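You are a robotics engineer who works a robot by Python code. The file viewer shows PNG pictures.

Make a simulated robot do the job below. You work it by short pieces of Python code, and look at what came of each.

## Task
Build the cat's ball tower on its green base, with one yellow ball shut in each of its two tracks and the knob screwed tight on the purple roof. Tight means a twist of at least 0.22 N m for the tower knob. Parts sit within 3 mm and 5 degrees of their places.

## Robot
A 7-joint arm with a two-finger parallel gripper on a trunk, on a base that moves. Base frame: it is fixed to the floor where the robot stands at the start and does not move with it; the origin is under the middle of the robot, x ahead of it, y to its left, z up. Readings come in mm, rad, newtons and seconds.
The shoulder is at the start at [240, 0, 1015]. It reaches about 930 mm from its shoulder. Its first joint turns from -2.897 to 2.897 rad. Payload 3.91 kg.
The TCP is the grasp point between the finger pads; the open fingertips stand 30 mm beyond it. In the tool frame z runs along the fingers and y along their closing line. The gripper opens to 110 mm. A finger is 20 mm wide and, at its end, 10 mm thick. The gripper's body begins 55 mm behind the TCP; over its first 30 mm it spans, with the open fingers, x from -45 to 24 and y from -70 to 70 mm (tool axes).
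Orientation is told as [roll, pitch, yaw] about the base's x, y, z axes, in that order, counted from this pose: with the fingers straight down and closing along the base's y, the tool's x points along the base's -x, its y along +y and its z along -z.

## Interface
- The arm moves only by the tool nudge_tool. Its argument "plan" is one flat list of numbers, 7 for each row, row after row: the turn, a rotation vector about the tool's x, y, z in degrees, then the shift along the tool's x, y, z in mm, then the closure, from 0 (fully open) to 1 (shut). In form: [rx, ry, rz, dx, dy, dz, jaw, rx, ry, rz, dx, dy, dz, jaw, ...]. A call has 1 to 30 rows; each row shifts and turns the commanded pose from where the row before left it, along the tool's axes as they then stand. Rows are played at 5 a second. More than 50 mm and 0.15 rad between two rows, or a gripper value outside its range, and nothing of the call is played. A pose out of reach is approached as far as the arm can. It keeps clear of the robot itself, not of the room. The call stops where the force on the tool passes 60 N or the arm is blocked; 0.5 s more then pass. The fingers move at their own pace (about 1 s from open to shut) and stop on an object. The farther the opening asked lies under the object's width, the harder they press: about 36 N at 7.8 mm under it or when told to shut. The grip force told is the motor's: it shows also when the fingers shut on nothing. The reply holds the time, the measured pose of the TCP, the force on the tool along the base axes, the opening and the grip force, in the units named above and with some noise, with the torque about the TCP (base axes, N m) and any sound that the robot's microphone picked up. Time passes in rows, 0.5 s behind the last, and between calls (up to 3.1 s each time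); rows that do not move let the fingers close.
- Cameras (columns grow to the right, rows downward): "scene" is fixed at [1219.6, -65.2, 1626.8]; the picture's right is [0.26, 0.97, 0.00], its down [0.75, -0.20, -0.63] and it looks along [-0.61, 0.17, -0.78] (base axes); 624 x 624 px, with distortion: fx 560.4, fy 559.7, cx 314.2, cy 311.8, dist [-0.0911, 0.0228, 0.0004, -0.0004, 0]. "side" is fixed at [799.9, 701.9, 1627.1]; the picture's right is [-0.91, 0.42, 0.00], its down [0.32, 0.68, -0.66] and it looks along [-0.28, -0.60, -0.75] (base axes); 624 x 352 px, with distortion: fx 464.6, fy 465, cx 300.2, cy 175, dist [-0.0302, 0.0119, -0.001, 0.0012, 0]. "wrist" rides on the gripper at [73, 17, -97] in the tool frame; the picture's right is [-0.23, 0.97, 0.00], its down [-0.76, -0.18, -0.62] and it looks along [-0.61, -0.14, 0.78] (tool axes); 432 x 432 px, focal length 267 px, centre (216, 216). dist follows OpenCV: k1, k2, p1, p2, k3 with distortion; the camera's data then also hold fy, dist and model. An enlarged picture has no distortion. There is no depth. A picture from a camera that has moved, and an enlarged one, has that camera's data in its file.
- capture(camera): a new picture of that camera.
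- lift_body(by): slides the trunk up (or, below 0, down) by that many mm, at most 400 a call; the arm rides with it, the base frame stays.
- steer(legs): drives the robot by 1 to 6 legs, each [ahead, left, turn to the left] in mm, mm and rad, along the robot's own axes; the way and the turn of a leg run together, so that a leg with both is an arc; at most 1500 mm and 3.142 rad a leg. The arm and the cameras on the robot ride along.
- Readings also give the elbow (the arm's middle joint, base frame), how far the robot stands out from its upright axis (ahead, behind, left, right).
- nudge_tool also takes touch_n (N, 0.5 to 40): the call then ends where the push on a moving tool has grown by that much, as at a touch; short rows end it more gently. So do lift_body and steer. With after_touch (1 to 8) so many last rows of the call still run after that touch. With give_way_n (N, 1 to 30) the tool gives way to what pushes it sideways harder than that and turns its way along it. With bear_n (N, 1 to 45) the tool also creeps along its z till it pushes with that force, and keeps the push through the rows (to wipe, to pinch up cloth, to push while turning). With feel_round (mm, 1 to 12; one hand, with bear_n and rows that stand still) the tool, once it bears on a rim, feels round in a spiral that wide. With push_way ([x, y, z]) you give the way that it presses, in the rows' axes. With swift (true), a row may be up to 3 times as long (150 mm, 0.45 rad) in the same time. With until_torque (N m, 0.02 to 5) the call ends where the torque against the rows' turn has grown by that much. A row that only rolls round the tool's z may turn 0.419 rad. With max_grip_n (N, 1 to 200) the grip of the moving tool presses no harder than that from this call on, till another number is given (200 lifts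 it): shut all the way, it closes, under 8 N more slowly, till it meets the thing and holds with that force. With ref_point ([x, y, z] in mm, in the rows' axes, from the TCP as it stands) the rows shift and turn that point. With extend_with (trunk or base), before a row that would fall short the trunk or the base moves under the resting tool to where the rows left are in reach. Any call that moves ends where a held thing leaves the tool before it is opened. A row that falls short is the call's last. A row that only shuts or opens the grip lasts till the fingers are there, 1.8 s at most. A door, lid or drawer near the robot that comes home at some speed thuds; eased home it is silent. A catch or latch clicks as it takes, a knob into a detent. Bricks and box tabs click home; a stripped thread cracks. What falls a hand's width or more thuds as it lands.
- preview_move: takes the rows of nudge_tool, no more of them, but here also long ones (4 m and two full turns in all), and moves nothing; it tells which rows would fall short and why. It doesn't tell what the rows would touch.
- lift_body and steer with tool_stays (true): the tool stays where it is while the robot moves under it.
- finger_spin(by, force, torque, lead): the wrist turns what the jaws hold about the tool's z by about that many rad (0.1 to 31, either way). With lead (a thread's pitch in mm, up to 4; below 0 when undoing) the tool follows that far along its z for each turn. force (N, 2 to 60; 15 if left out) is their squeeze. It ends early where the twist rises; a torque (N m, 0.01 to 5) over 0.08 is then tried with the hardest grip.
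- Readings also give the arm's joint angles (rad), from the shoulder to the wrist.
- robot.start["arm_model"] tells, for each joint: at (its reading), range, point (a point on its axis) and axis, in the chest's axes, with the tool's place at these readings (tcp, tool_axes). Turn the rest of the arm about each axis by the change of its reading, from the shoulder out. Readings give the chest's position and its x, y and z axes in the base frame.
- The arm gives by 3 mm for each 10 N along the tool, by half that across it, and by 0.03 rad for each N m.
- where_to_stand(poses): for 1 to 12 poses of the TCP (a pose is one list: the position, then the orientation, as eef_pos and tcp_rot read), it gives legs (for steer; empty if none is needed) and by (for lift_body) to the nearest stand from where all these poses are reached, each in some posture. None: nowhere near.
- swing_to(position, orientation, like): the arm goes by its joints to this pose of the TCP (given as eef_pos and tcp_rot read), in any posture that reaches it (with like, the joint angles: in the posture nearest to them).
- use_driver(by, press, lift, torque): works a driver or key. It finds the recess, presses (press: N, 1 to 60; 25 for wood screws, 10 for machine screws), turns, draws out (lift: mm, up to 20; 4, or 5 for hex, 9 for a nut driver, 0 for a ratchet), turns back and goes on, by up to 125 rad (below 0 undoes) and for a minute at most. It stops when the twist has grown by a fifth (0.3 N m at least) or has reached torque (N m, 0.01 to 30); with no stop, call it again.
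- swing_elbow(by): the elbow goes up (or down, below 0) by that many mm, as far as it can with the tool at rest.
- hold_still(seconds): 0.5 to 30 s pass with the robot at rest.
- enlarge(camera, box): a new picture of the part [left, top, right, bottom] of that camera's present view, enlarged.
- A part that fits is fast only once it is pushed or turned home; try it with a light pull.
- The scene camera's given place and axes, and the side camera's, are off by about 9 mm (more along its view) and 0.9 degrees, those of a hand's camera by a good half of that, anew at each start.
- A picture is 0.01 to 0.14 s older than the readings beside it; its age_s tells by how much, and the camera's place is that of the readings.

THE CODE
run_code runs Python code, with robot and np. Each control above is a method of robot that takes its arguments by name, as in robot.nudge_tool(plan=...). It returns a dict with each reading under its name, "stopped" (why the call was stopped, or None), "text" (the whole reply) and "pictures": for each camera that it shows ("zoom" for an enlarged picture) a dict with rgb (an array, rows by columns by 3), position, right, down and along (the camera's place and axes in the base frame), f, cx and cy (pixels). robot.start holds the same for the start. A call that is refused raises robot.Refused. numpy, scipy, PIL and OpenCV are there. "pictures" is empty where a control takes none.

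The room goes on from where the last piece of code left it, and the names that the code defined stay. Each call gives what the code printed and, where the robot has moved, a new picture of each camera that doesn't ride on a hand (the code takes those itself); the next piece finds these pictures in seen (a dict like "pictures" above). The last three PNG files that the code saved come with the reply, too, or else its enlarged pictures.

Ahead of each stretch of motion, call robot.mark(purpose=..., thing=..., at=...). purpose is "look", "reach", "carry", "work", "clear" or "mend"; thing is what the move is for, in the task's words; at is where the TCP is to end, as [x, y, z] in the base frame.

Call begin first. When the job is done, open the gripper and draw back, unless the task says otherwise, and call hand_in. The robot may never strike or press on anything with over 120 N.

Request:
begin()

```text
The code runs in /workdir/runs/start0.
time: 0.0
eef_pos: [261.2, 397.3, 1049.4]
tcp_rot: [-0.001, 0.001, -0.001]
force: [-0.1, -0.2, 0.2]
torque: [-0.01, 0.01, -0.01]
gripper_width: 110.3
grip_force: 0.1
joint angles: [-0.435, 1.946, -1.157, 1.946, -1.058, 1.785, -0.625]
elbow: [521.8, 166.2, 1161.5]
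trunk travel left (down, up): [-530.0, 152.0]
robot x, y, heading: [-0.7, -0.9, 0.001]
stands out: [597.0, 340.0, 466.0, 340.0]
chest position: [139.7, 0.4, 1015.2]
chest axes: [[1.0, 0.0, 0.0], [0.0, 1.0, 0.0], [0.0, 0.0, 1.0]]
at 0 s; pictures: scene, side
```

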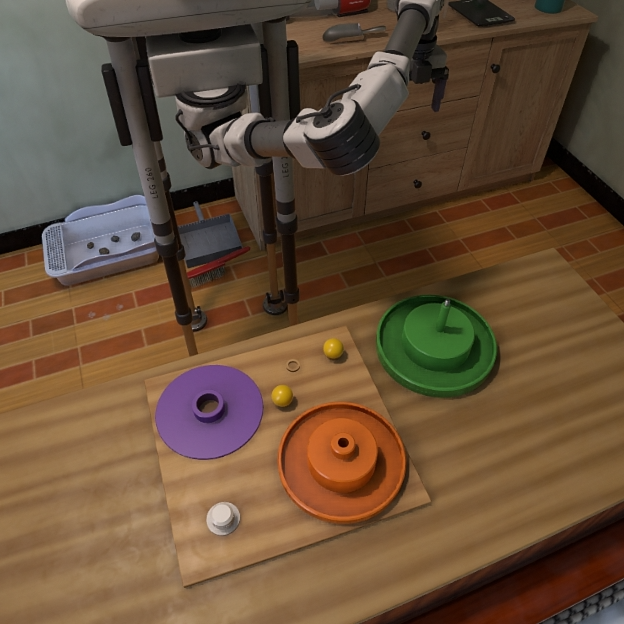

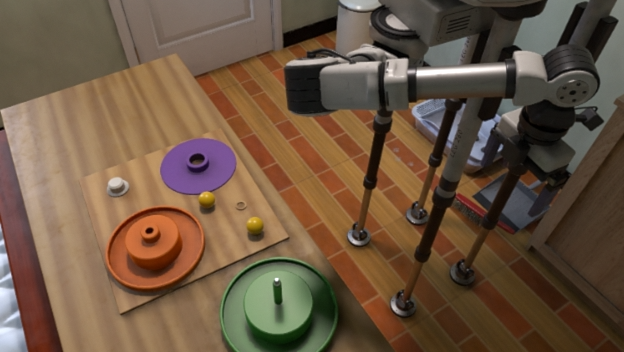

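```python
print(robot.start.keys())
for k,v in robot.start.items():
    if k!='pictures': print(k, v)
for c,p in robot.start['pictures'].items():
    print(c,{k:(v if k!='rgb' else v.shape) for k,v in p.items()})
Z={}
Z['s_base']=robot.enlarge(camera='scene',box=[365,275,510,420])['pictures']['zoom']
Z['s_or']=robot.enlarge(camera='scene',box=[270,390,415,535])['pictures']['zoom']
Z['s_pu']=robot.enlarge(camera='scene',box=[145,345,275,475])['pictures']['zoom']
print({k:(v if k!='rgb' else v.shape) for k,v in Z['s_base'].items()})
```

```text
dict_keys(['stopped', 'text', 'time', 'eef_pos', 'tcp_rot', 'force', 'torque', 'gripper_width', 'grip_force', 'joint angles', 'elbow', 'trunk travel left (down, up)', 'robot x, y, heading', 'stands out', 'chest position', 'chest axes', 'pictures', 'arm_model'])
stopped None
text time: 0.0
eef_pos: [261.2, 397.3, 1049.4]
tcp_rot: [-0.001, 0.001, -0.001]
force: [-0.1, -0.2, 0.2]
torque: [-0.01, 0.01, -0.01]
gripper_width: 110.3
grip_force: 0.1
joint angles: [-0.435, 1.946, -1.157, 1.946, -1.058, 1.785, -0.625]
elbow: [521.8, 166.2, 1161.5]
trunk travel left (down, up): [-530.0, 152.0]
robot x, y, heading: [-0.7, -0.9, 0.001]
stands out: [597.0, 340.0, 466.0, 340.0]
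chest position: [139.7, 0.4, 1015.2]
chest axes: [[1.0, 0.0, 0.0], [0.0, 1.0, 0.0], [0.0, 0.0, 1.0]]
time 0.0
eef_pos [261.2, 397.3, 1049.4]
tcp_rot [-0.001, 0.001, -0.001]
force [-0.1, -0.2, 0.2]
torque [-0.01, 0.01, -0.01]
gripper_width 110.3
grip_force 0.1
joint angles [-0.435, 1.946, -1.157, 1.946, -1.058, 1.785, -0.625]
elbow [521.8, 166.2, 1161.5]
trunk travel left (down, up) [-530.0, 152.0]
robot x, y, heading [-0.7, -0.9, 0.001]
stands out [597.0, 340.0, 466.0, 340.0]
chest position [139.7, 0.4, 1015.2]
chest axes [[1.0, 0.0, 0.0], [0.0, 1.0, 0.0], [0.0, 0.0, 1.0]]
arm_model {'at': [-0.43424, 1.94674, -1.15663, 1.94622, -1.05802, 1.78582, -0.62483], 'range': [[-2.86234, 2.86234], [-1.15192, 2.16421], [-2.56563, 2.56563], [0.03491, 2.56563], [-2.86234, 2.86234], [-2.00713, 2.00713], [-3.00197, 3.00197]], 'point': [[100.0, 0.0, 100.0], [100.0, 0.0, 0.0], [191.1, 42.3, 39.7], [385.5, 168.0, 145.4], [315.1, 256.6, 186.9], [121.1, 396.4, 239.2], [121.1, 396.4, 169.2]], 'axis': [[0.0, 0.0, -1.0], [0.4207, -0.9072, 0.0], [0.8438, 0.3913, 0.3672], [-0.1356, -0.5065, 0.8515], [-0.7925, 0.5713, 0.2136], [-0.5847, -0.8113, 0.0004], [-0.0004, -0.0001, -1.0]], 'slides': [False, False, False, False, False, False, False], 'tcp': [121.1, 396.4, 34.2], 'tool_axes': [[-1.0, -0.0004, 0.0004], [-0.0004, 1.0, -0.0001], [-0.0004, -0.0001, -1.0]]}
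scene {'position': array([1219.6,  -65.2, 1626.8]), 'right': array([0.2616, 0.9652, 0.    ]), 'down': array([ 0.7483, -0.2028, -0.6317]), 'along': array([-0.6097,  0.1652, -0.7752]), 'f': 560.4, 'cx': 314.2, 'cy': 311.8, 'fy': 559.7, 'dist': array([-0.0911,  0.0228,  0.0004, -0.0004,  0.    ]), 'model': 'radial', 'age_s': 0.101, 'rgb': (624, 624, 3)}
wrist {'position': array([ 188.4,  412.2, 1145.9]), 'right': array([ 0.2276,  0.9737, -0.001 ]), 'down': array([ 0.7631, -0.1778,  0.6213]), 'along': array([ 0.6048, -0.1423, -0.7836]), 'f': 267.3, 'cx': 216.0, 'cy': 216.0, 'age_s': 0.104, 'rgb': (432, 432, 3)}
side {'position': array([ 799.9,  701.9, 1627.1]), 'right': array([-0.9077,  0.4197,  0.    ]), 'down': array([ 0.3167,  0.6849, -0.6562]), 'along': array([-0.2754, -0.5956, -0.7546]), 'f': 464.6, 'cx': 300.2, 'cy': 175.0, 'fy': 465.0, 'dist': array([-0.0302,  0.0119, -0.001 ,  0.0012,  0.    ]), 'model': 'radial', 'age_s': 0.12, 'rgb': (352, 624, 3)}
{'position': array([1219.6,  -65.2, 1626.8]), 'right': array([0.2616, 0.9652, 0.    ]), 'down': array([ 0.7483, -0.2028, -0.6317]), 'along': array([-0.6097,  0.1652, -0.7752]), 'f': 2365.5, 'cx': -214.8, 'cy': 158.7, 'age_s': 0.101, 'rgb': (624, 624, 3)}
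at 0 s; pictures: 002_zoom.png, 003_zoom.png, 004_zoom.png
```

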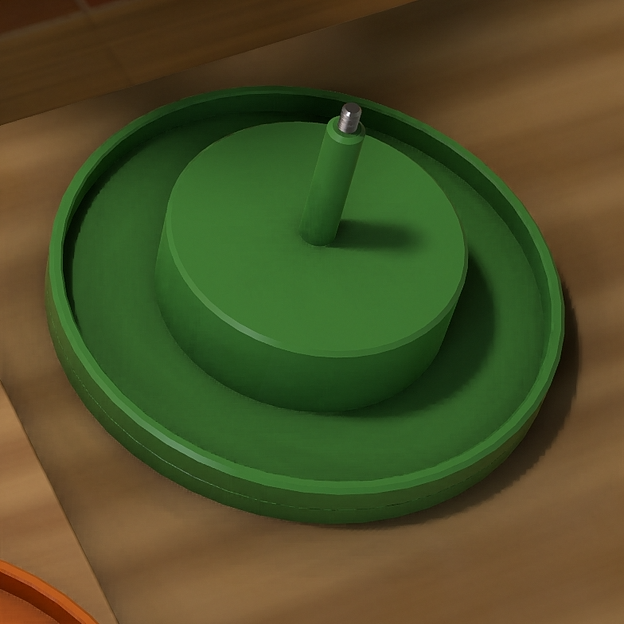

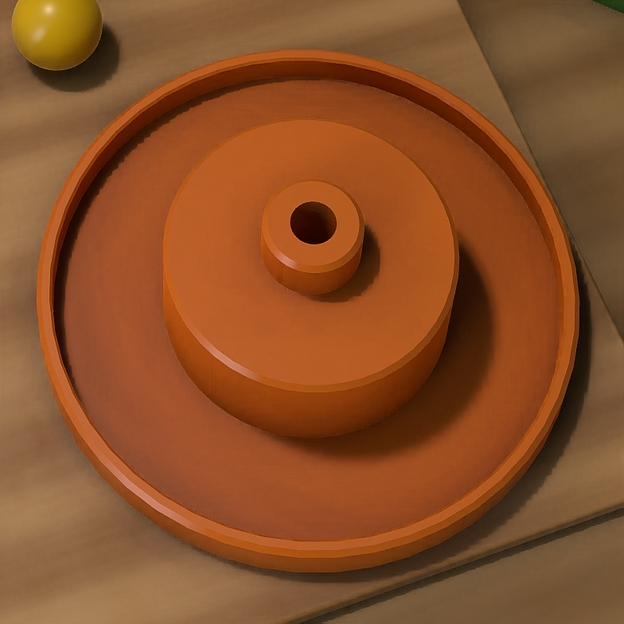

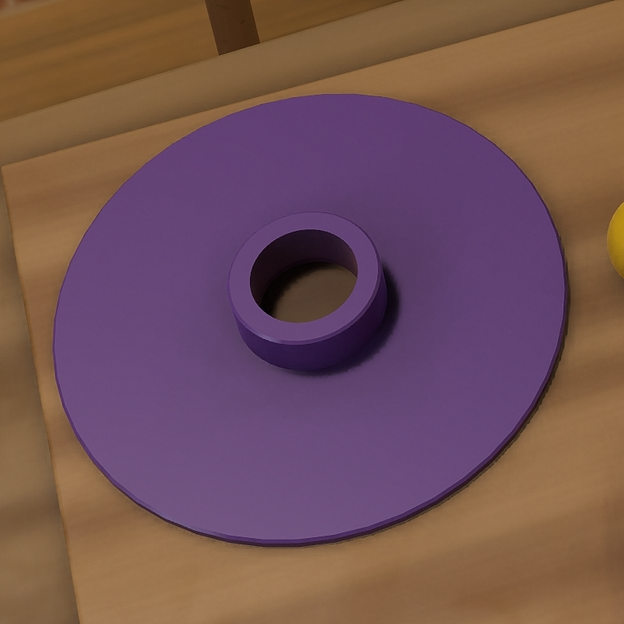

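```python
Z['s_kn']=robot.enlarge(camera='scene',box=[185,480,265,560])['pictures']['zoom']
Z['s_ba']=robot.enlarge(camera='scene',box=[260,320,360,420])['pictures']['zoom']
Z['d_kn']=robot.enlarge(camera='side',box=[85,160,155,215])['pictures']['zoom']
for k in Z: print(k,Z[k]['rgb'].shape,Z[k]['f'],Z[k]['cx'],Z[k]['cy'])
```

```text
s_base (624, 624, 3) 2365.5 -214.8 158.7
s_or (624, 624, 3) 2349.4 190.9 -329.0
s_pu (624, 624, 3) 2635.5 808.2 -156.5
s_kn (624, 624, 3) 4157.5 985.5 -1260.0
s_ba (624, 624, 3) 3478.6 337.9 -51.0
d_kn (350, 624, 3) 2938.0 1458.7 94.8
at 0 s; pictures: 005_zoom.png, 006_zoom.png, 007_zoom.png
```

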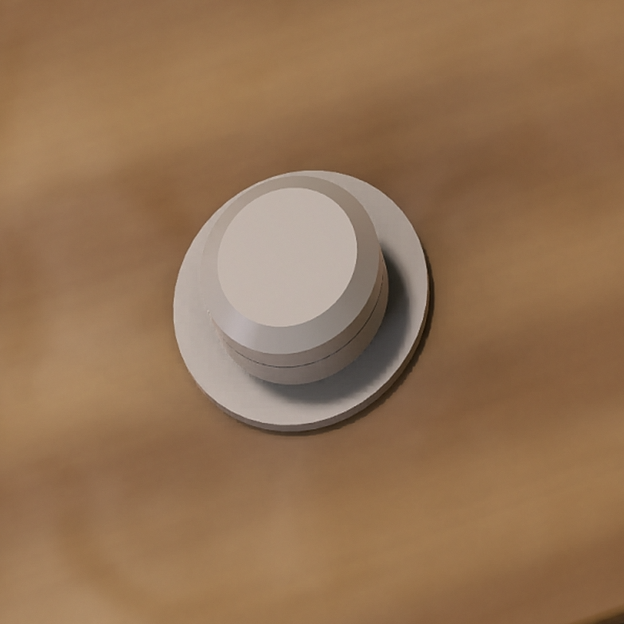

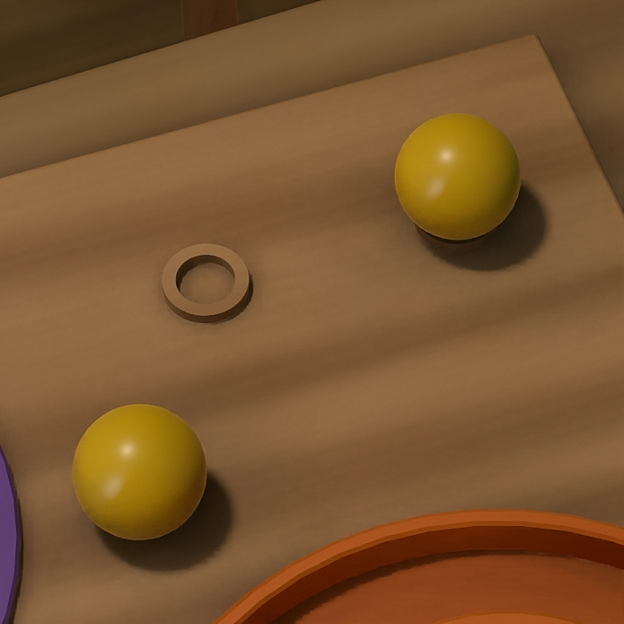

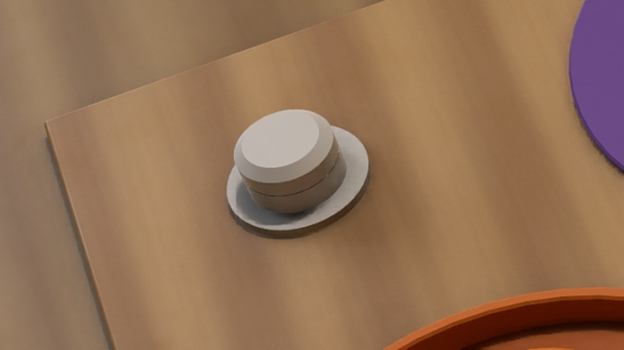

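```python
Z['d_base']=robot.enlarge(camera='side',box=[215,240,345,352])['pictures']['zoom']
Z['d_or']=robot.enlarge(camera='side',box=[100,195,210,305])['pictures']['zoom']
Z['d_pu']=robot.enlarge(camera='side',box=[155,125,275,245])['pictures']['zoom']
for k in Z: print(k,Z[k]['rgb'].shape,Z[k]['f'],Z[k]['cx'],Z[k]['cy'])
```

```text
s_base (624, 624, 3) 2365.5 -214.8 158.7
s_or (624, 624, 3) 2349.4 190.9 -329.0
s_pu (624, 624, 3) 2635.5 808.2 -156.5
s_kn (624, 624, 3) 4157.5 985.5 -1260.0
s_ba (624, 624, 3) 3478.6 337.9 -51.0
d_kn (350, 624, 3) 2938.0 1458.7 94.8
d_base (350, 624, 3) 1439.6 375.3 -201.5
d_or (350, 624, 3) 1463.5 772.7 -63.1
d_pu (350, 624, 3) 1351.5 560.9 145.6
at 0 s; pictures: 008_zoom.png, 009_zoom.png, 010_zoom.png
```

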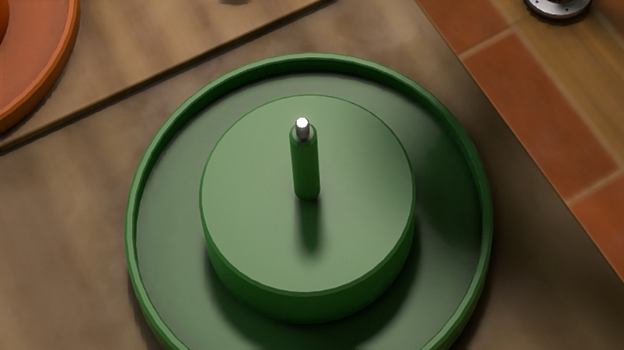

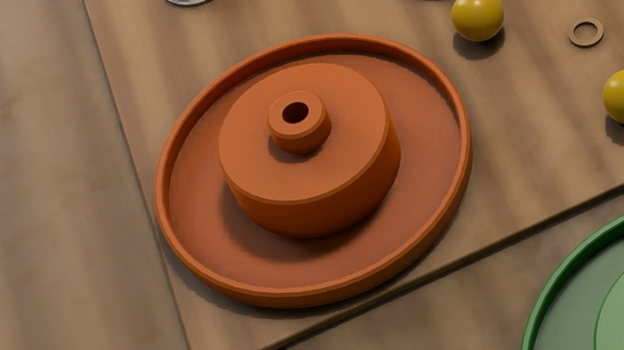

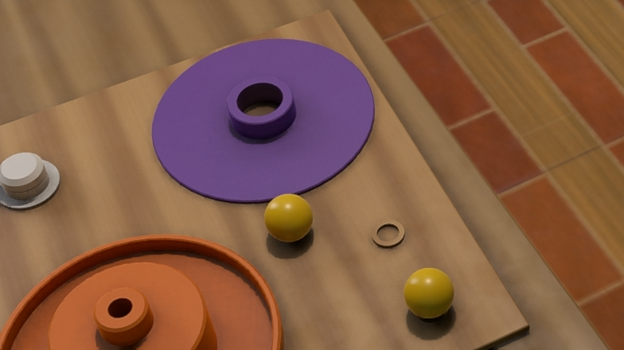

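```python
import cv2, pickle
from PIL import Image
from scipy.optimize import least_squares
from scipy.spatial.transform import Rotation as Rot
np.set_printoptions(precision=3,suppress=True,linewidth=150)
def camR(p): return np.array([p['right'],p['down'],p['along']],float)
def ray(p,uv):
    if 'dist' in p:
        K=np.array([[p['f'],0,p['cx']],[0,p['fy'],p['cy']],[0,0,1]])
        xy=cv2.undistortPoints(np.array([[uv]],float),K,p['dist'])[0,0]
    else: xy=[(uv[0]-p['cx'])/p['f'],(uv[1]-p['cy'])/p['f']]
    d=camR(p).T@np.array([xy[0],xy[1],1]); return np.array(p['position'],float),d/np.linalg.norm(d)
def proj(p,X):
    X=np.atleast_2d(X); c=(X-p['position'])@camR(p).T
    x=c[:,0]/c[:,2];y=c[:,1]/c[:,2]
    if 'dist' in p:
        k1,k2,p1,p2,k3=p['dist'];r2=x*x+y*y;s=1+k1*r2+k2*r2**2
        x,y=x*s+2*p1*x*y+p2*(r2+2*x*x),y*s+p1*(r2+2*y*y)+2*p2*x*y
    return np.c_[x*p['f']+p['cx'],y*p.get('fy',p['f'])+p['cy']]
def tri(*obs):
    A=np.zeros((3,3));b=np.zeros(3);rs=[ray(p,uv) for p,uv in obs]
    for o,d in rs:
        M=np.eye(3)-np.outer(d,d);A+=M;b+=M@o
    X=np.linalg.solve(A,b)
    return X,[round(float(np.linalg.norm(np.cross(X-o,d))),2) for o,d in rs]
def onz(p,uv,z):
    o,d=ray(p,uv);return o+d*(z-o[2])/d[2]
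F={'stud':(('s_base',(351,108)),('d_base',(302,122))),
'postfoot':(('s_base',(318.5,231)),('d_base',(307,191))),
'neck':(('s_or',(313,222)),('d_or',(295,112))),
'collar':(('s_pu',(303,276)),('d_pu',(260,98))),
'knob':(('s_kn',(287,256)),('d_kn',(280,139))),
'ball1':(('s_ba',(457,177)),('d_pu',(429,293))),
'ball2':(('s_ba',(140,472)),('d_pu',(289,218))),
'ring':(('s_ba',(206,279)),('d_pu',(389,233))),
'cornerA':(('s_ba',(536,35)),('d_pu',(529,326))),
'cornerB':(('s_pu',(2,167)),('d_pu',(329,9))),
}
for k,v in F.items():
    print(k,*tri(*[(Z[a],uv) for a,uv in v]))
Image.fromarray(robot.start['pictures']['wrist']['rgb']).resize((864,864),Image.LANCZOS).save('w0.png')
```

```text
stud [671.532 323.103 887.537] [1.34, 1.34]
postfoot [672.039 324.475 804.135] [0.95, 0.95]
neck [856.353  79.507 829.936] [0.26, 0.26]
collar [ 704.096 -116.713  785.983] [1.6, 1.6]
knob [ 902.401 -124.263  789.121] [0.02, 0.02]
ball1 [645.011 126.287 778.958] [1.65, 1.65]
ball2 [719.498  12.062 779.121] [1.21, 1.21]
ring [650.082  47.354 762.646] [1.68, 1.68]
cornerA [582.55  171.254 755.567] [1.92, 1.92]
cornerB [ 610.606 -223.397  761.092] [1.81, 1.81]
at 0 s; pictures: w0.png
```

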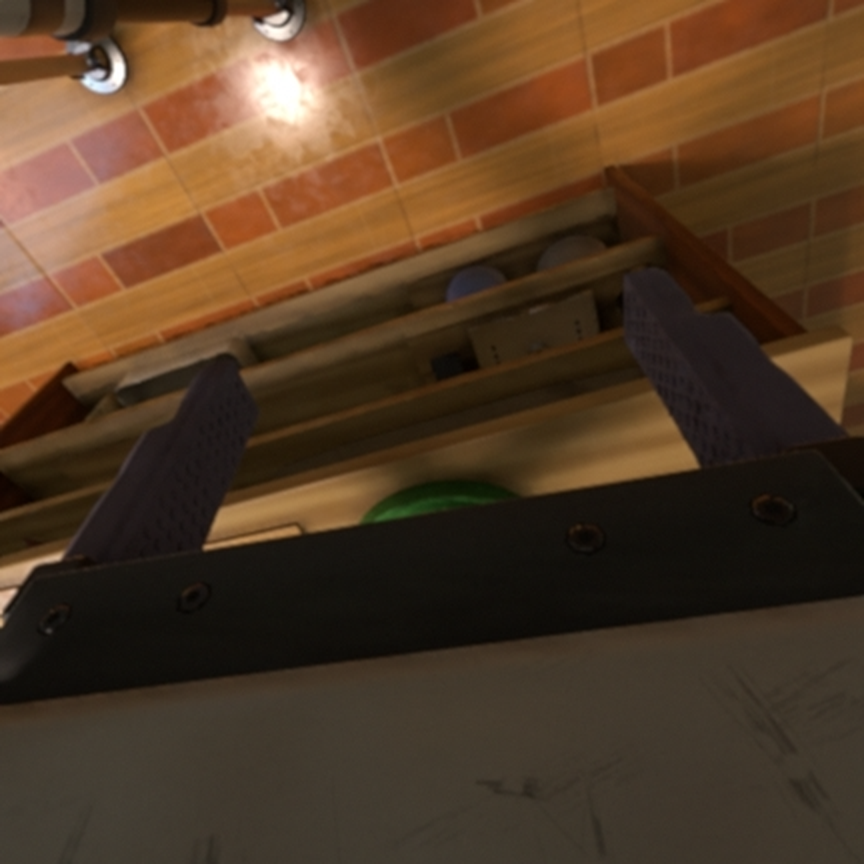

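```python
def circ(c,r,n=180,a0=0,a1=2*np.pi):
    a=np.linspace(a0,a1,n);return np.c_[c[0]+r*np.cos(a),c[1]+r*np.sin(a),np.full(n,c[2])]
def fit_zr(p,pts,xy,z0):
    def res(q):
        return [np.linalg.norm(onz(p,uv,q[0])[:2]-xy)-q[1] for uv in pts]
    s=least_squares(res,[z0,30]);return s.x,np.abs(s.fun).max().round(2)
def fit_xyr(p,pts,z):
    P=np.array([onz(p,uv,z)[:2] for uv in pts])
    s=least_squares(lambda q:np.linalg.norm(P-q[:2],axis=1)-q[2],[*P.mean(0),30]);return s.x,np.abs(s.fun).max().round(2)
p=Z['s_base']
c,e=fit_xyr(p,[(171,225),(300,122),(466,255),(350,351),(230,322),(430,172),(205,150)],804.1);print('hub top',c,e)
xy=c[:2]
print('stud top xy', onz(p,(351,108),887.5))
print('hub bottom',fit_zr(p,[(330,411),(250,396),(190,355),(400,391),(160,305)],xy,760))
print('rim top inner',fit_zr(p,[(62,260),(285,94),(554,300),(340,481),(170,434),(480,434)],xy,770))
print('rim bottom outer',fit_zr(p,[(335,524),(200,492),(100,412),(470,485)],xy,750))
print('post top',fit_zr(p,[(326,130),(365,132),(346,145)],xy,870))
p=Z['s_or']
c,e=fit_xyr(p,[(290,222),(313,201),(336,222),(313,244)],830);print('or hole',c,e);xy=c[:2]
print('neck top flat',fit_zr(p,[(266,222),(313,180),(360,222),(313,266)],xy,830))
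print('neck chamfer',fit_zr(p,[(262,228),(364,228),(313,273)],xy,830))
print('neck bottom',fit_zr(p,[(312,295),(280,284),(345,283)],xy,810))
print('hub top',fit_zr(p,[(168,255),(310,120),(455,250),(312,384),(220,355)],xy,810))
print('hub bottom',fit_zr(p,[(310,437),(220,405),(400,405)],xy,770))
print('rim top inner',fit_zr(p,[(51,290),(310,59),(566,295),(310,542),(140,482),(480,482)],xy,770))
print('rim top outer',fit_zr(p,[(37,295),(310,49),(579,300),(310,555)],xy,770))
print('rim bottom outer',fit_zr(p,[(310,573),(160,530),(450,532)],xy,750))
p=Z['s_pu']
c,e=fit_xyr(p,[(250,280),(305,229),(357,272),(300,323)],786);print('pu hole',c,e);xy=c[:2]
print('collar outer',fit_zr(p,[(229,285),(305,211),(383,275),(300,345)],xy,786))
print('collar bottom',fit_zr(p,[(305,371),(260,360),(360,352)],xy,770))
print('disc',fit_zr(p,[(54,335),(335,94),(567,285),(280,541),(120,480),(480,460),(150,160)],xy,760))
print('hole bottom',fit_zr(p,[(318,262),(285,272),(350,270)],xy,760))
p=Z['s_kn']
c,e=fit_xyr(p,[(217,262),(292,187),(357,250),(280,327)],789);print('kn top',c,e);xy=c[:2]
print('kn chamfer',fit_zr(p,[(200,270),(295,175),(380,260),(285,354)],xy,786))
print('kn line',fit_zr(p,[(285,367),(240,354),(350,343),(380,295)],xy,780))
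print('kn bottom',fit_zr(p,[(290,384),(250,373),(350,362),(385,305)],xy,770))
print('kn flange top',fit_zr(p,[(174,310),(310,170),(429,285),(290,424),(380,382),(215,397)],xy,760))
print('kn flange bot',fit_zr(p,[(290,432),(385,386),(215,406)],xy,760))
for uv,r,X in [((457,177),63,[645,126.3,779]),((140,472),67,[719.5,12,779])]:
    d=(np.array(X)-Z['s_ba']['position'])@Z['s_ba']['along'];print('ball d',2*r*d/Z['s_ba']['f'])
```

```text
hub top [673.639 323.984  63.948] 1.01
stud top xy [672.967 323.456 887.5  ]
hub bottom (array([762.495,  65.429]), np.float64(0.27))
rim top inner (array([773.042, 107.644]), np.float64(2.8))
rim bottom outer (array([747.878, 111.819]), np.float64(2.02))
post top (array([873.391,   7.902]), np.float64(0.56))
or hole [856.781  79.563   8.502] 0.05
neck top flat (array([829.926,  17.188]), np.float64(0.08))
neck chamfer (array([827.735,  18.794]), np.float64(0.05))
neck bottom (array([808.059,  18.377]), np.float64(0.01))
hub top (array([809.041,  53.533]), np.float64(0.71))
hub bottom (array([761.534,  53.796]), np.float64(0.21))
rim top inner (array([777.402,  98.606]), np.float64(0.97))
rim top outer (array([777.49 , 103.492]), np.float64(0.48))
rim bottom outer (array([742.695,  98.425]), np.float64(1.17))
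pu hole [ 705.592 -115.757   19.384] 0.09
collar outer (array([784.654,  27.816]), np.float64(0.77))
collar bottom (array([767.056,  28.783]), np.float64(0.27))
disc (array([766.06 ,  92.866]), np.float64(1.22))
hole bottom (array([760.171,  20.607]), np.float64(0.06))
kn top [ 902.384 -124.279   13.953] 0.0
kn chamfer (array([784.83 ,  17.966]), np.float64(0.14))
kn line (array([776.656,  17.883]), np.float64(0.14))
kn bottom (array([766.414,  17.678]), np.float64(0.27))
kn flange top (array([767.219,  25.645]), np.float64(0.56))
kn flange bot (array([767.532,  27.01 ]), np.float64(0.55))
ball d 37.64076970045421
ball d 37.55355084804231
at 0 s; pictures: none, as the robot has not moved
```

```python
Z['s_post']=robot.enlarge(camera='scene',box=[418,288,468,338])['pictures']['zoom']
Z['d_post']=robot.enlarge(camera='side',box=[245,270,310,310])['pictures']['zoom']
Z['s_hand0']=robot.enlarge(camera='scene',box=[380,20,484,124])['pictures']['zoom']
for k in ['s_post','d_post','s_hand0']: print(k,Z[k]['rgb'].shape,Z[k]['f'],Z[k]['cx'],Z[k]['cy'])
print(proj(Z['s_hand0'],np.array([[261.2,397.3+55,1019.4],[261.2,397.3-55,1019.4]])))
```

```text
s_post (624, 624, 3) 6887.6 -1280.3 297.3
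d_post (350, 624, 3) 4037.5 510.3 -826.5
s_hand0 (624, 624, 3) 3126.0 -363.8 1685.4
[[317.954 483.913]
 [ 33.32  526.586]]
at 0 s; pictures: 011_zoom.png, 012_zoom.png, 013_zoom.png
```

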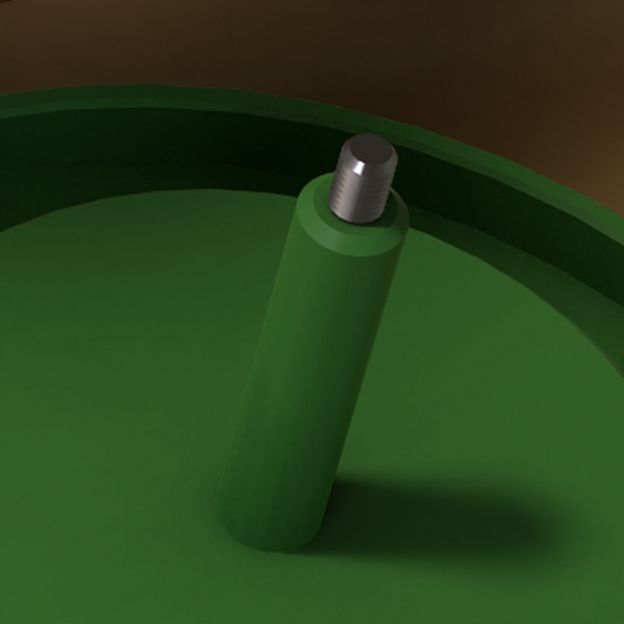

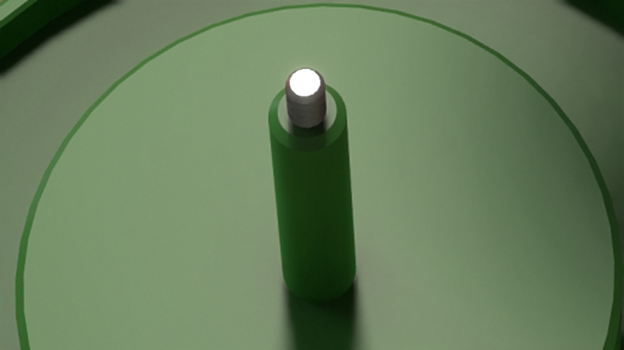

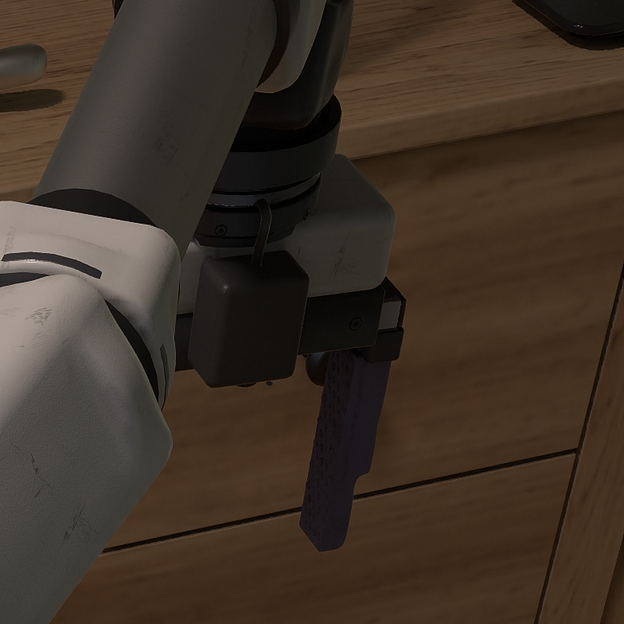

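```python
from scipy.ndimage import map_coordinates, gaussian_filter
# parameters
P=dict(gx=673.0,gy=323.8,ox=856.6,oy=79.5,px=705,py=-116,kx=902.4,ky=-124.3,b1x=645,b1y=126.3,b2x=719.5,b2y=12,bz=779,br=18.8)
C={ # name: (obj,z,r)
'g_hubflat':('g',804,63.5),'g_hubch':('g',802.5,65.3),'g_hubbot':('g',761,65.3),'g_rimin':('g',774,108),'g_floor':('g',760,108),'g_bot':('g',748,112.5),
'g_postch':('g',872,8),'g_postbot':('g',804,8),'g_stud':('g',887.5,3),
'o_hole':('o',830,8.5),'o_neckflat':('o',830,17.2),'o_neckch':('o',828.3,18.8),'o_neckbot':('o',809,18.7),'o_hubflat':('o',809,53.5),'o_hubch':('o',807.5,55),'o_hubbot':('o',763,55),'o_rimin':('o',777,98.6),'o_floor':('o',763,98.6),
'p_hole':('p',786,19.4),'p_colch':('p',784.5,28),'p_colbot':('p',766,28.3),'p_disc':('p',764,93),
'k_top':('k',789,14),'k_ch':('k',785,18),'k_fl':('k',765,26)}
for k,(o,z,r) in C.items(): P[k+'_z']=z;P[k+'_r']=r
for c in ['s','d','w']:
    for i in range(6): P[f'{c}{i}']=0.
def corr(p,kind,P_=None):
    Q=P if P_ is None else P_
    d=np.array([Q[f'{kind}{i}'] for i in range(6)])
    R=camR(p);q=dict(p)
    R2=Rot.from_rotvec(np.radians(d[3:])).as_matrix()@R
    q['position']=np.array(p['position'])+R.T@d[:3]
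    q['right'],q['down'],q['along']=R2
    return q
def cen(k,Q=None):
    Q=Q or P;o=C[k][0];return np.array([Q[o+'x'],Q[o+'y'],Q[k+'_z']])
def overlay(name,names=None,scale=2,pts=None,fn=None,p=None):
    p=corr(Z[name],name[0]) if p is None else p
    im=cv2.resize(p['rgb'],None,fx=scale,fy=scale,interpolation=cv2.INTER_CUBIC).copy()
    for k in (names if names is not None else C):
        for u,v in proj(p,circ(cen(k),P[k+'_r'],90)):
            if abs(u)<5000 and abs(v)<5000: cv2.circle(im,(int(round((u+.5)*scale-.5)),int(round((v+.5)*scale-.5))),1,(0,255,255),-1)
    if pts is not None:
        for u,v in pts: cv2.circle(im,(int(round((u+.5)*scale-.5)),int(round((v+.5)*scale-.5))),2,(255,0,0),-1)
    Image.fromarray(im).save(fn or f'ov_{name}.png')
def show(name,scale=2,gamma=0.7,box=None,fn=None):
    a=Z[name]['rgb']
    if box: a=a[box[1]:box[3],box[0]:box[2]]
    im=cv2.resize(a,None,fx=scale,fy=scale,interpolation=cv2.INTER_CUBIC)
    Image.fromarray((255*(im/255.)**gamma).astype(np.uint8)).save(fn or f'sh_{name}.png')
overlay('s_base');overlay('s_or');overlay('d_or')
```

```text
at 0 s; pictures: ov_s_base.png, ov_s_or.png, ov_d_or.png
```

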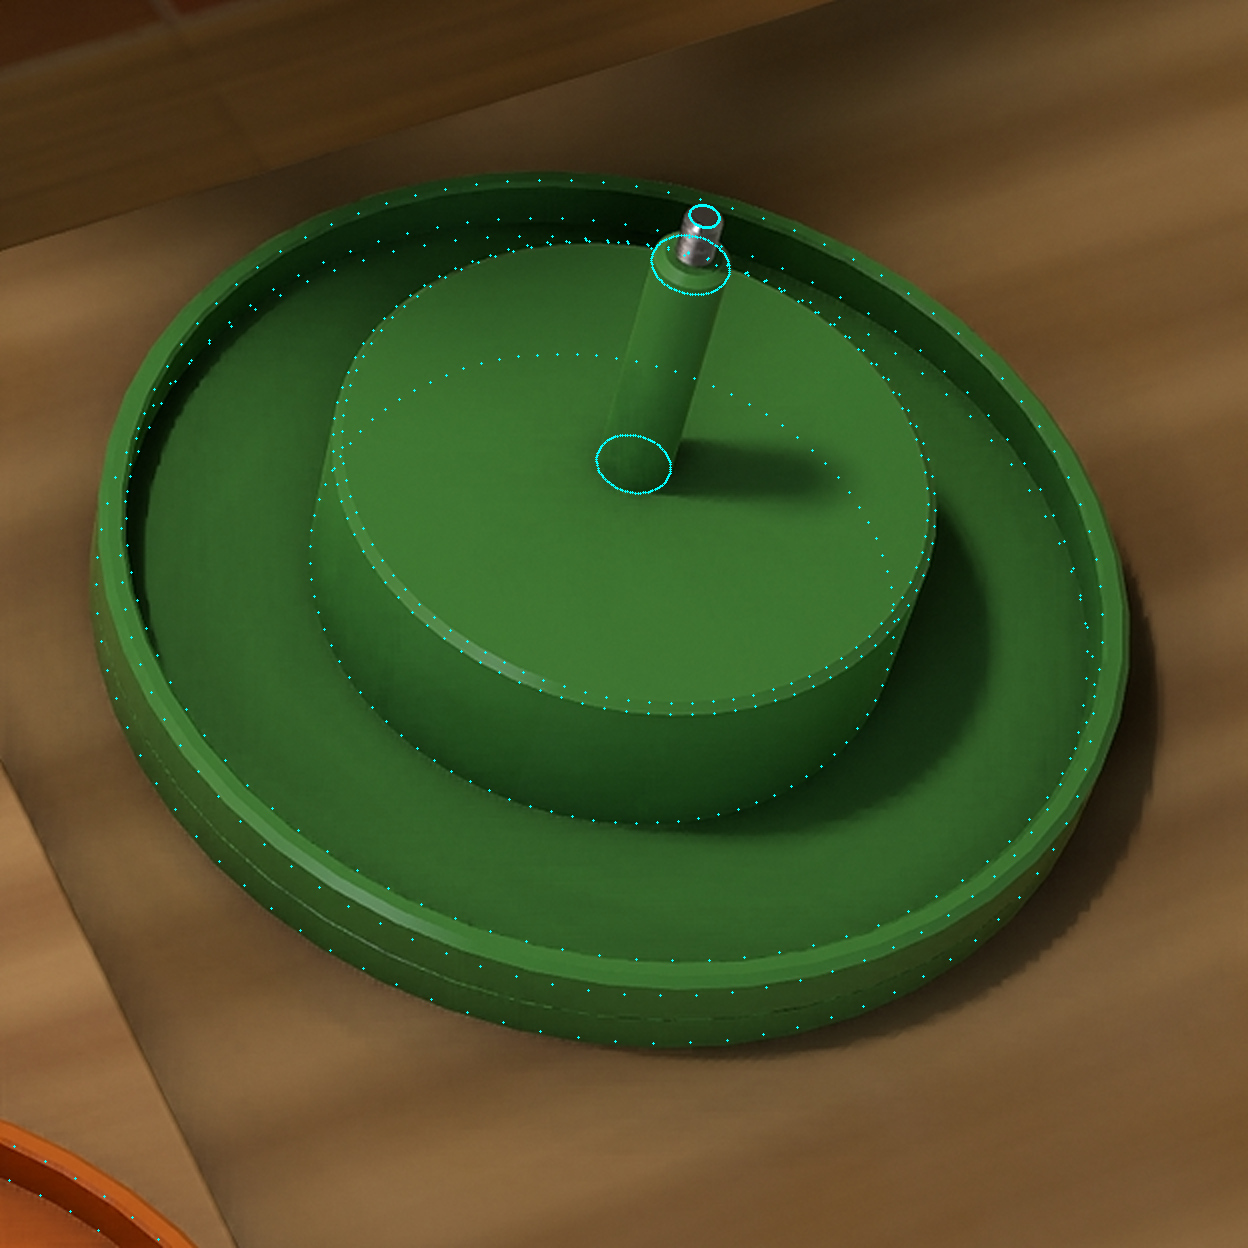

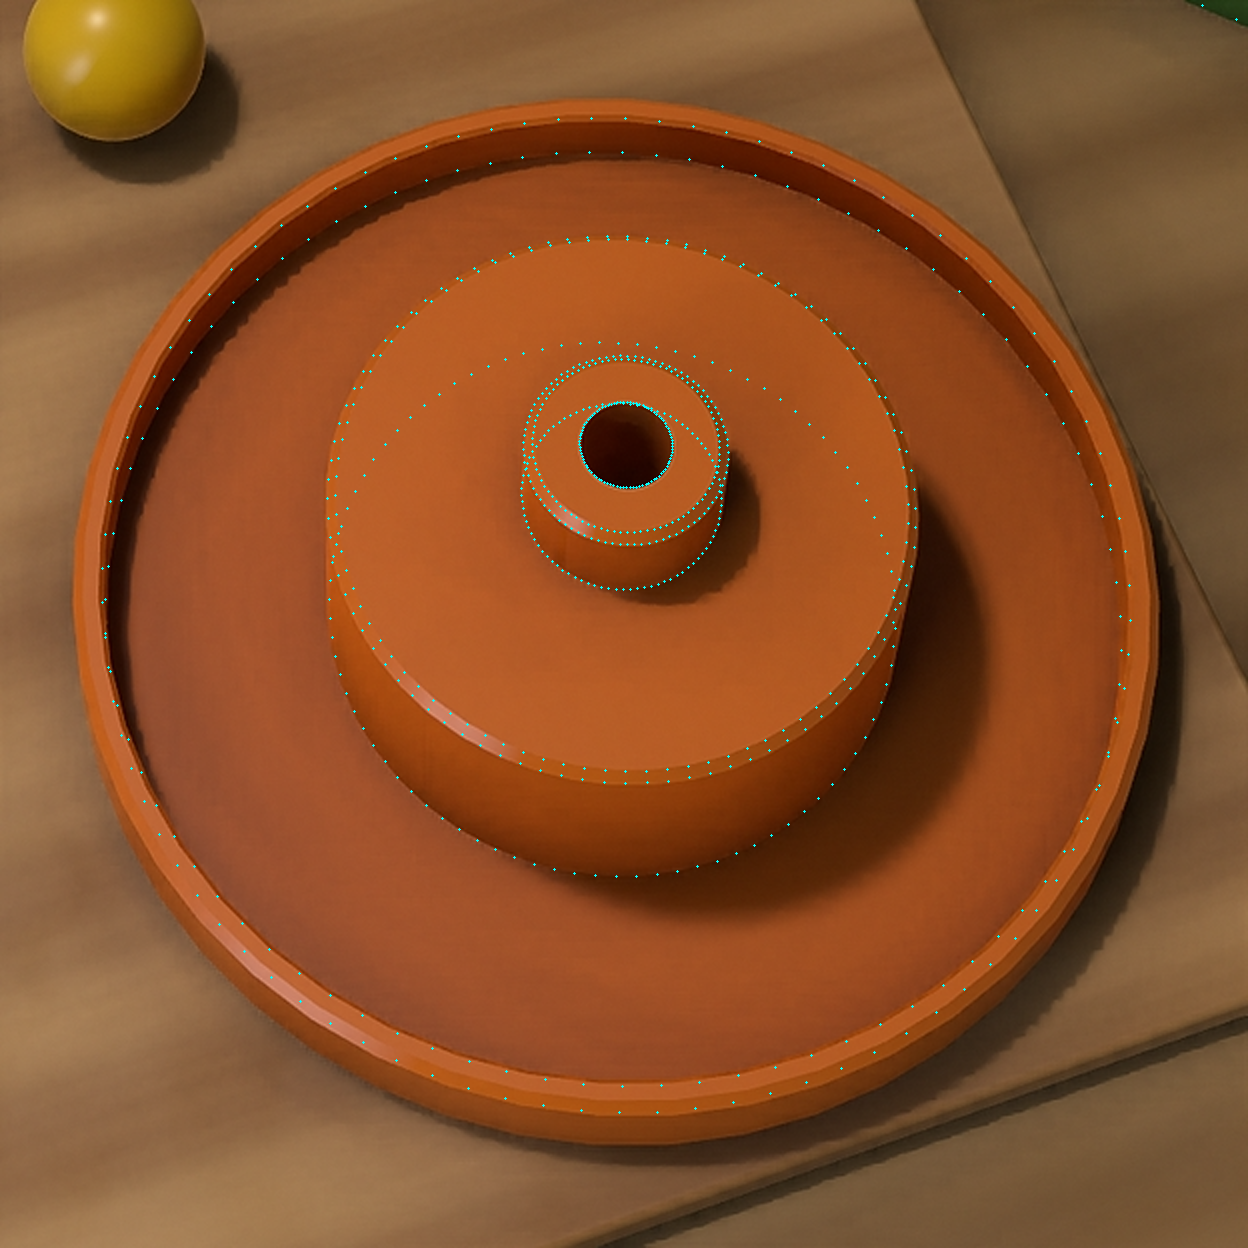

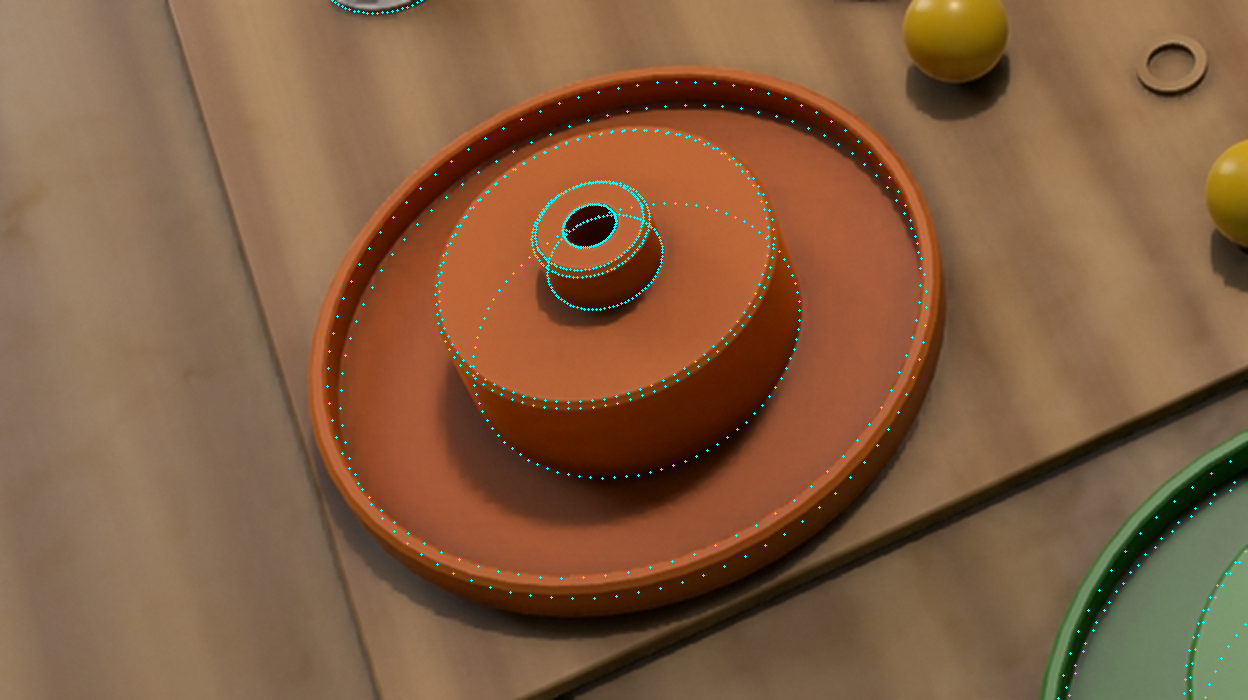

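```python
R0=np.diag([-1.,1,-1])
def Rof(rpy): return Rot.from_euler('xyz',rpy).as_matrix()@R0
last=robot.start; JAW=0.0; LOG=[]
def jw(w): return float(np.clip(1-w/110.,0,1))
def path(pts,blend=40):
    pts=[np.array(p,float) for p in pts];out=[pts[0]]
    for i in range(1,len(pts)-1):
        a,b,c=pts[i-1],pts[i],pts[i+1]
        la,lc=np.linalg.norm(a-b),np.linalg.norm(c-b)
        bl=blend[i-1] if hasattr(blend,'__len__') else blend
        s=b+(a-b)/la*min(bl,la*(1 if i==1 else .5));e=b+(c-b)/lc*min(bl,lc*(1 if i==len(pts)-2 else .5))
        for t in np.linspace(0,1,20): out.append((1-t)**2*s+2*t*(1-t)*b+t*t*e)
    out.append(pts[-1]);out=np.array(out)
    s=np.r_[0,np.cumsum(np.linalg.norm(np.diff(out,axis=0),axis=1))]
    return out,s
CMD=dict(p=np.array(last['eef_pos'],float),R=Rof(last['tcp_rot']))
def mkplan(wps,rpy=None,jaw=None,step=40,blend=40,n=None,ease=True,rot_span=(0,1),jaw_span=(0,1),start=None):
    p0,Ra=(CMD['p'],CMD['R']) if start is None else start
    Rb=Ra if rpy is None else Rof(rpy)
    out,s=path([p0]+list(wps),blend);L=s[-1]
    rv=Rot.from_matrix(Ra.T@Rb).as_rotvec()
    if n is None:
        n=int(max(np.ceil(L/step),np.ceil(np.linalg.norm(rv)/0.13/(rot_span[1]-rot_span[0])),1))+(2 if ease else 0)
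    w=np.ones(n)
    if ease and n>=4: w[0]=w[-1]=.33;w[1]=w[-2]=.72
    elif ease and n==3: w[0]=w[-1]=.6
    u=np.cumsum(w)/w.sum()
    rows=[];p=p0;R=Ra;j1=JAW if jaw is None else jaw
    for t in u:
        q=np.array([np.interp(t*L,s,out[:,i]) for i in range(3)])
        tr=np.clip((t-rot_span[0])/(rot_span[1]-rot_span[0]),0,1);tj=np.clip((t-jaw_span[0])/(jaw_span[1]-jaw_span[0]),0,1)
        Rn=Ra@Rot.from_rotvec(rv*tr).as_matrix()
        rows.append([*np.degrees(Rot.from_matrix(R.T@Rn).as_rotvec()),*(R.T@(q-p)),JAW+(j1-JAW)*tj]);p=q;R=Rn
    return rows
def sync():
    CMD['p']=np.array(last['eef_pos'],float);CMD['R']=Rof(last['tcp_rot'])
def play(rows,quiet=False,**kw):
    global last,JAW
    r=robot.nudge_tool(plan=[float(x) for row in rows for x in row],**kw)
    last=r;JAW=rows[-1][6];LOG.append(r)
    for row in rows:
        CMD['p']=CMD['p']+CMD['R']@np.array(row[3:6]);CMD['R']=CMD['R']@Rot.from_rotvec(np.radians(row[:3])).as_matrix()
    if not quiet: print(r['text']);print('stopped:',r['stopped'],'| cmd',CMD['p'],'pics',list(r['pictures']))
    if r['stopped']: sync()
    return r
def still(j,n=1): return [[0,0,0,0,0,0,j] for _ in range(n)]
rows=mkplan([[560,190,990],[640,128,900]],rpy=[0,0,0],jaw=jw(70),blend=80)
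print(len(rows))
print(robot.preview_move(plan=[float(x) for r in rows for x in r])['text'])
print(robot.where_to_stand(poses=[[645,126,800,0,0,0],[587,324,800,0,0,0],[856,80,840,0,0,0],[673,324,1000,0,0,0],[705,-116,800,0,0,0],[902,-124,795,0,0,0],[673,324,905,0,0,0]])['text'])
```

```text
15
every row is in reach
legs: [[75.0, -75.0, 0.0]]
by: 0.0
at 0 s; pictures: scene, side
```

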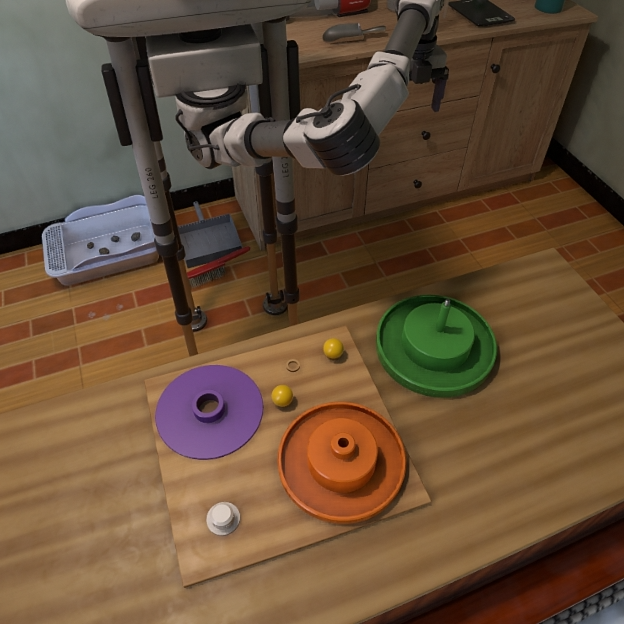

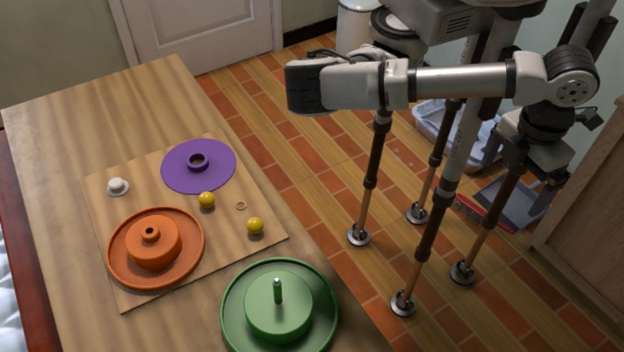

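```python
def longrows(seq):
    p=CMD['p'];R=CMD['R'];rows=[]
    for q in seq:
        Rn=Rof([0,0,q[3] if len(q)>3 else 0]);q=np.array(q[:3],float)
        rows+= [*np.degrees(Rot.from_matrix(R.T@Rn).as_rotvec()),*(R.T@(q-p)),0.];p=q;R=Rn
    return [float(x) for x in rows]
seq=[[560,190,990],[645,126,900],[645,126,800],[645,126,860],[587,324,860],[587,324,800],[587,324,930],[856,80,930],[856,80,840],[856,80,990],[673,324,990],[673,324,885],[673,324,950],[719,12,900],[719,12,800],[596,324,900],[705,-116,900],[705,-116,800],[673,324,950],[902,-124,860],[902,-124,795],[902,-124,860],[673,324,950]]
print(robot.preview_move(plan=longrows(seq))['text'])
for ps in [[645,126,800,0,0,0],[587,324,800,0,0,0],[856,80,840,0,0,0],[856,80,950,0,0,0],[673,324,1000,0,0,0],[705,-116,800,0,0,0],[902,-124,795,0,0,0]]:
    print(ps,robot.where_to_stand(poses=[ps])['text'].replace('\n',' '))
for x in [915,930,945]:
    print(x,robot.preview_move(plan=longrows([[560,190,990],[673,324,950],[x,-124,860],[x,-124,790]]))['text'])
```

```text
Traceback (most recent call last):
  File "code9", line 9, in <module>
    print(robot.preview_move(plan=longrows(seq))['text'])
          ~~~~~~~~~~~~~~~~~~^^^^^^^^^^^^^^^^^^^^
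Refused: row 20 goes too far
at 0 s; pictures: scene, side
```

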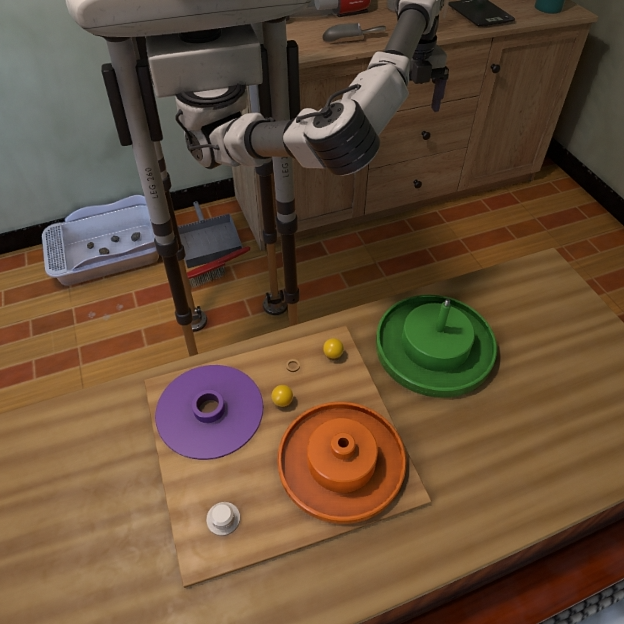

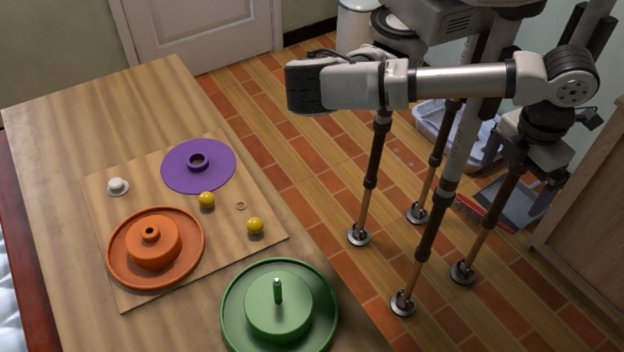

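```python
print(robot.preview_move(plan=longrows(seq[:18]))['text'])
for ps in [[645,126,800,0,0,0],[587,324,800,0,0,0],[856,80,840,0,0,0],[856,80,950,0,0,0],[673,324,1000,0,0,0],[705,-116,800,0,0,0],[902,-124,795,0,0,0]]:
    print(ps,robot.where_to_stand(poses=[ps])['text'].replace('\n',' '))
for x in [890,902,915,930,945]:
    print(x,robot.preview_move(plan=longrows([[560,190,990],[673,324,950],[x,-124,860],[x,-124,790]]))['text'])
```

```text
every row is in reach
[645, 126, 800, 0, 0, 0] legs: [] by: 0.0
[587, 324, 800, 0, 0, 0] legs: [] by: 0.0
[856, 80, 840, 0, 0, 0] legs: [[75.0, 0.0, 0.0]] by: 0.0
[856, 80, 950, 0, 0, 0] legs: [[75.0, 0.0, 0.0]] by: 0.0
[673, 324, 1000, 0, 0, 0] legs: [] by: 0.0
[705, -116, 800, 0, 0, 0] legs: [] by: 0.0
[902, -124, 795, 0, 0, 0] legs: [[150.0, 0.0, 0.0]] by: 0.0
890 every row is in reach
902 every row is in reach
915 every row is in reach
930 every row is in reach
945 would fall short: row 3, 4 (row 3: joint 7 at its end (1 is at the shoulder); short by 13.0 mm and 0.0 rad; another posture of the arm reaches the last pose; with extend_with the robot looks for a place from which the rows are in reach)
at 0 s; pictures: scene, side
```

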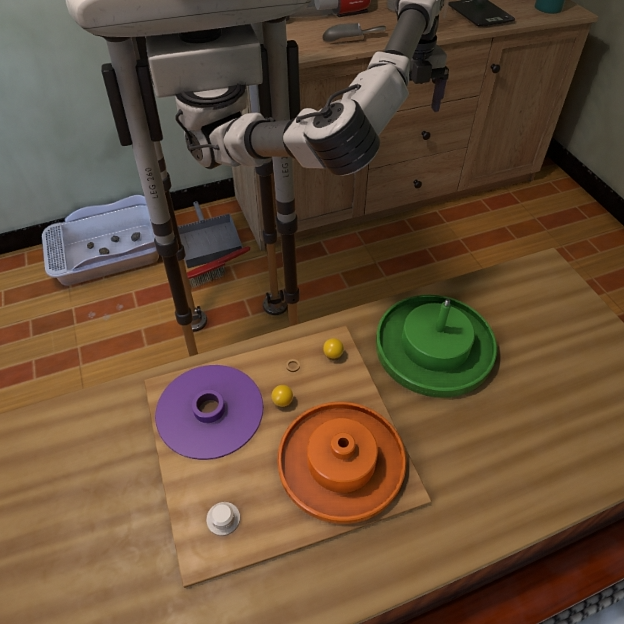

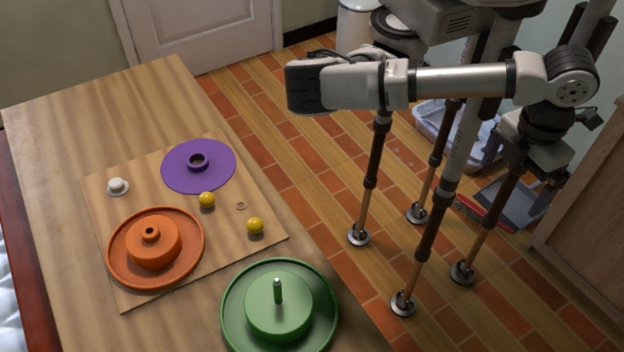

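```python
robot.mark(purpose='reach',thing='first yellow ball',at=[645,126,800])
r=play(mkplan([[620,142,960],[645,126,880]],rpy=[0,0,0],jaw=jw(70),blend=70,step=44))
def wcap(name,box=None):
    r=robot.capture(camera='wrist') if box is None else robot.enlarge(camera='wrist',box=[int(b) for b in box])
    p=dict(list(r['pictures'].values())[0]);p['tcp']=np.array(r.get('eef_pos',last['eef_pos']));p['rpy']=np.array(r.get('tcp_rot',last['tcp_rot']));p['w']=last['gripper_width'];Z[name]=p;return r
def zoom(name,X,half):
    cam={'s':'scene','d':'side'}[name[0]]
    u,v=proj(corr(robot.start['pictures'][cam],name[0]),np.array(X,float))[0]
    H=624 if cam=='scene' else 352
    hy=half if cam=='scene' else half*352/624
    box=[max(0,u-half),max(0,v-hy),min(624,u+half),min(H,v+hy)]
    r=robot.enlarge(camera=cam,box=[int(round(b)) for b in box]);p=dict(r['pictures']['zoom'])
    p['tcp']=np.array(last['eef_pos']);p['rpy']=np.array(last['tcp_rot']);p['w']=last['gripper_width'];Z[name]=p
rr=wcap('w_1');print(rr['text'])
zoom('s_h1',[645,126,870],52);zoom('d_h1',[645,126,870],70)
show('w_1');show('s_h1');show('d_h1')
```

```text
time: 3.4
eef_pos: [645.6, 126.5, 879.8]
tcp_rot: [-0.001, 0.0, -0.006]
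force: [-0.7, 0.8, -0.2]
torque: [0.03, 0.0, 0.02]
gripper_width: 70.0
grip_force: 0.0
joint angles: [0.738, 1.672, -1.44, 2.065, -1.419, 1.637, -1.801]
elbow: [527.2, -215.0, 1057.6]
joints allow a turn about the tool's z of: [4.887, -1.222]
trunk travel left (down, up): [-530.0, 152.0]
robot x, y, heading: [-0.7, -0.9, 0.001]
stands out: [690.0, 340.0, 340.0, 340.0]
chest position: [139.6, 0.4, 1014.7]
chest axes: [[1.0, 0.0, 0.0001], [0.0, 1.0, 0.0], [-0.0001, 0.0, 1.0]]
stopped: None | cmd [645. 126. 880.] pics []
taken
at 3 s; pictures: scene, side, sh_w_1.png, sh_s_h1.png, sh_d_h1.png
```

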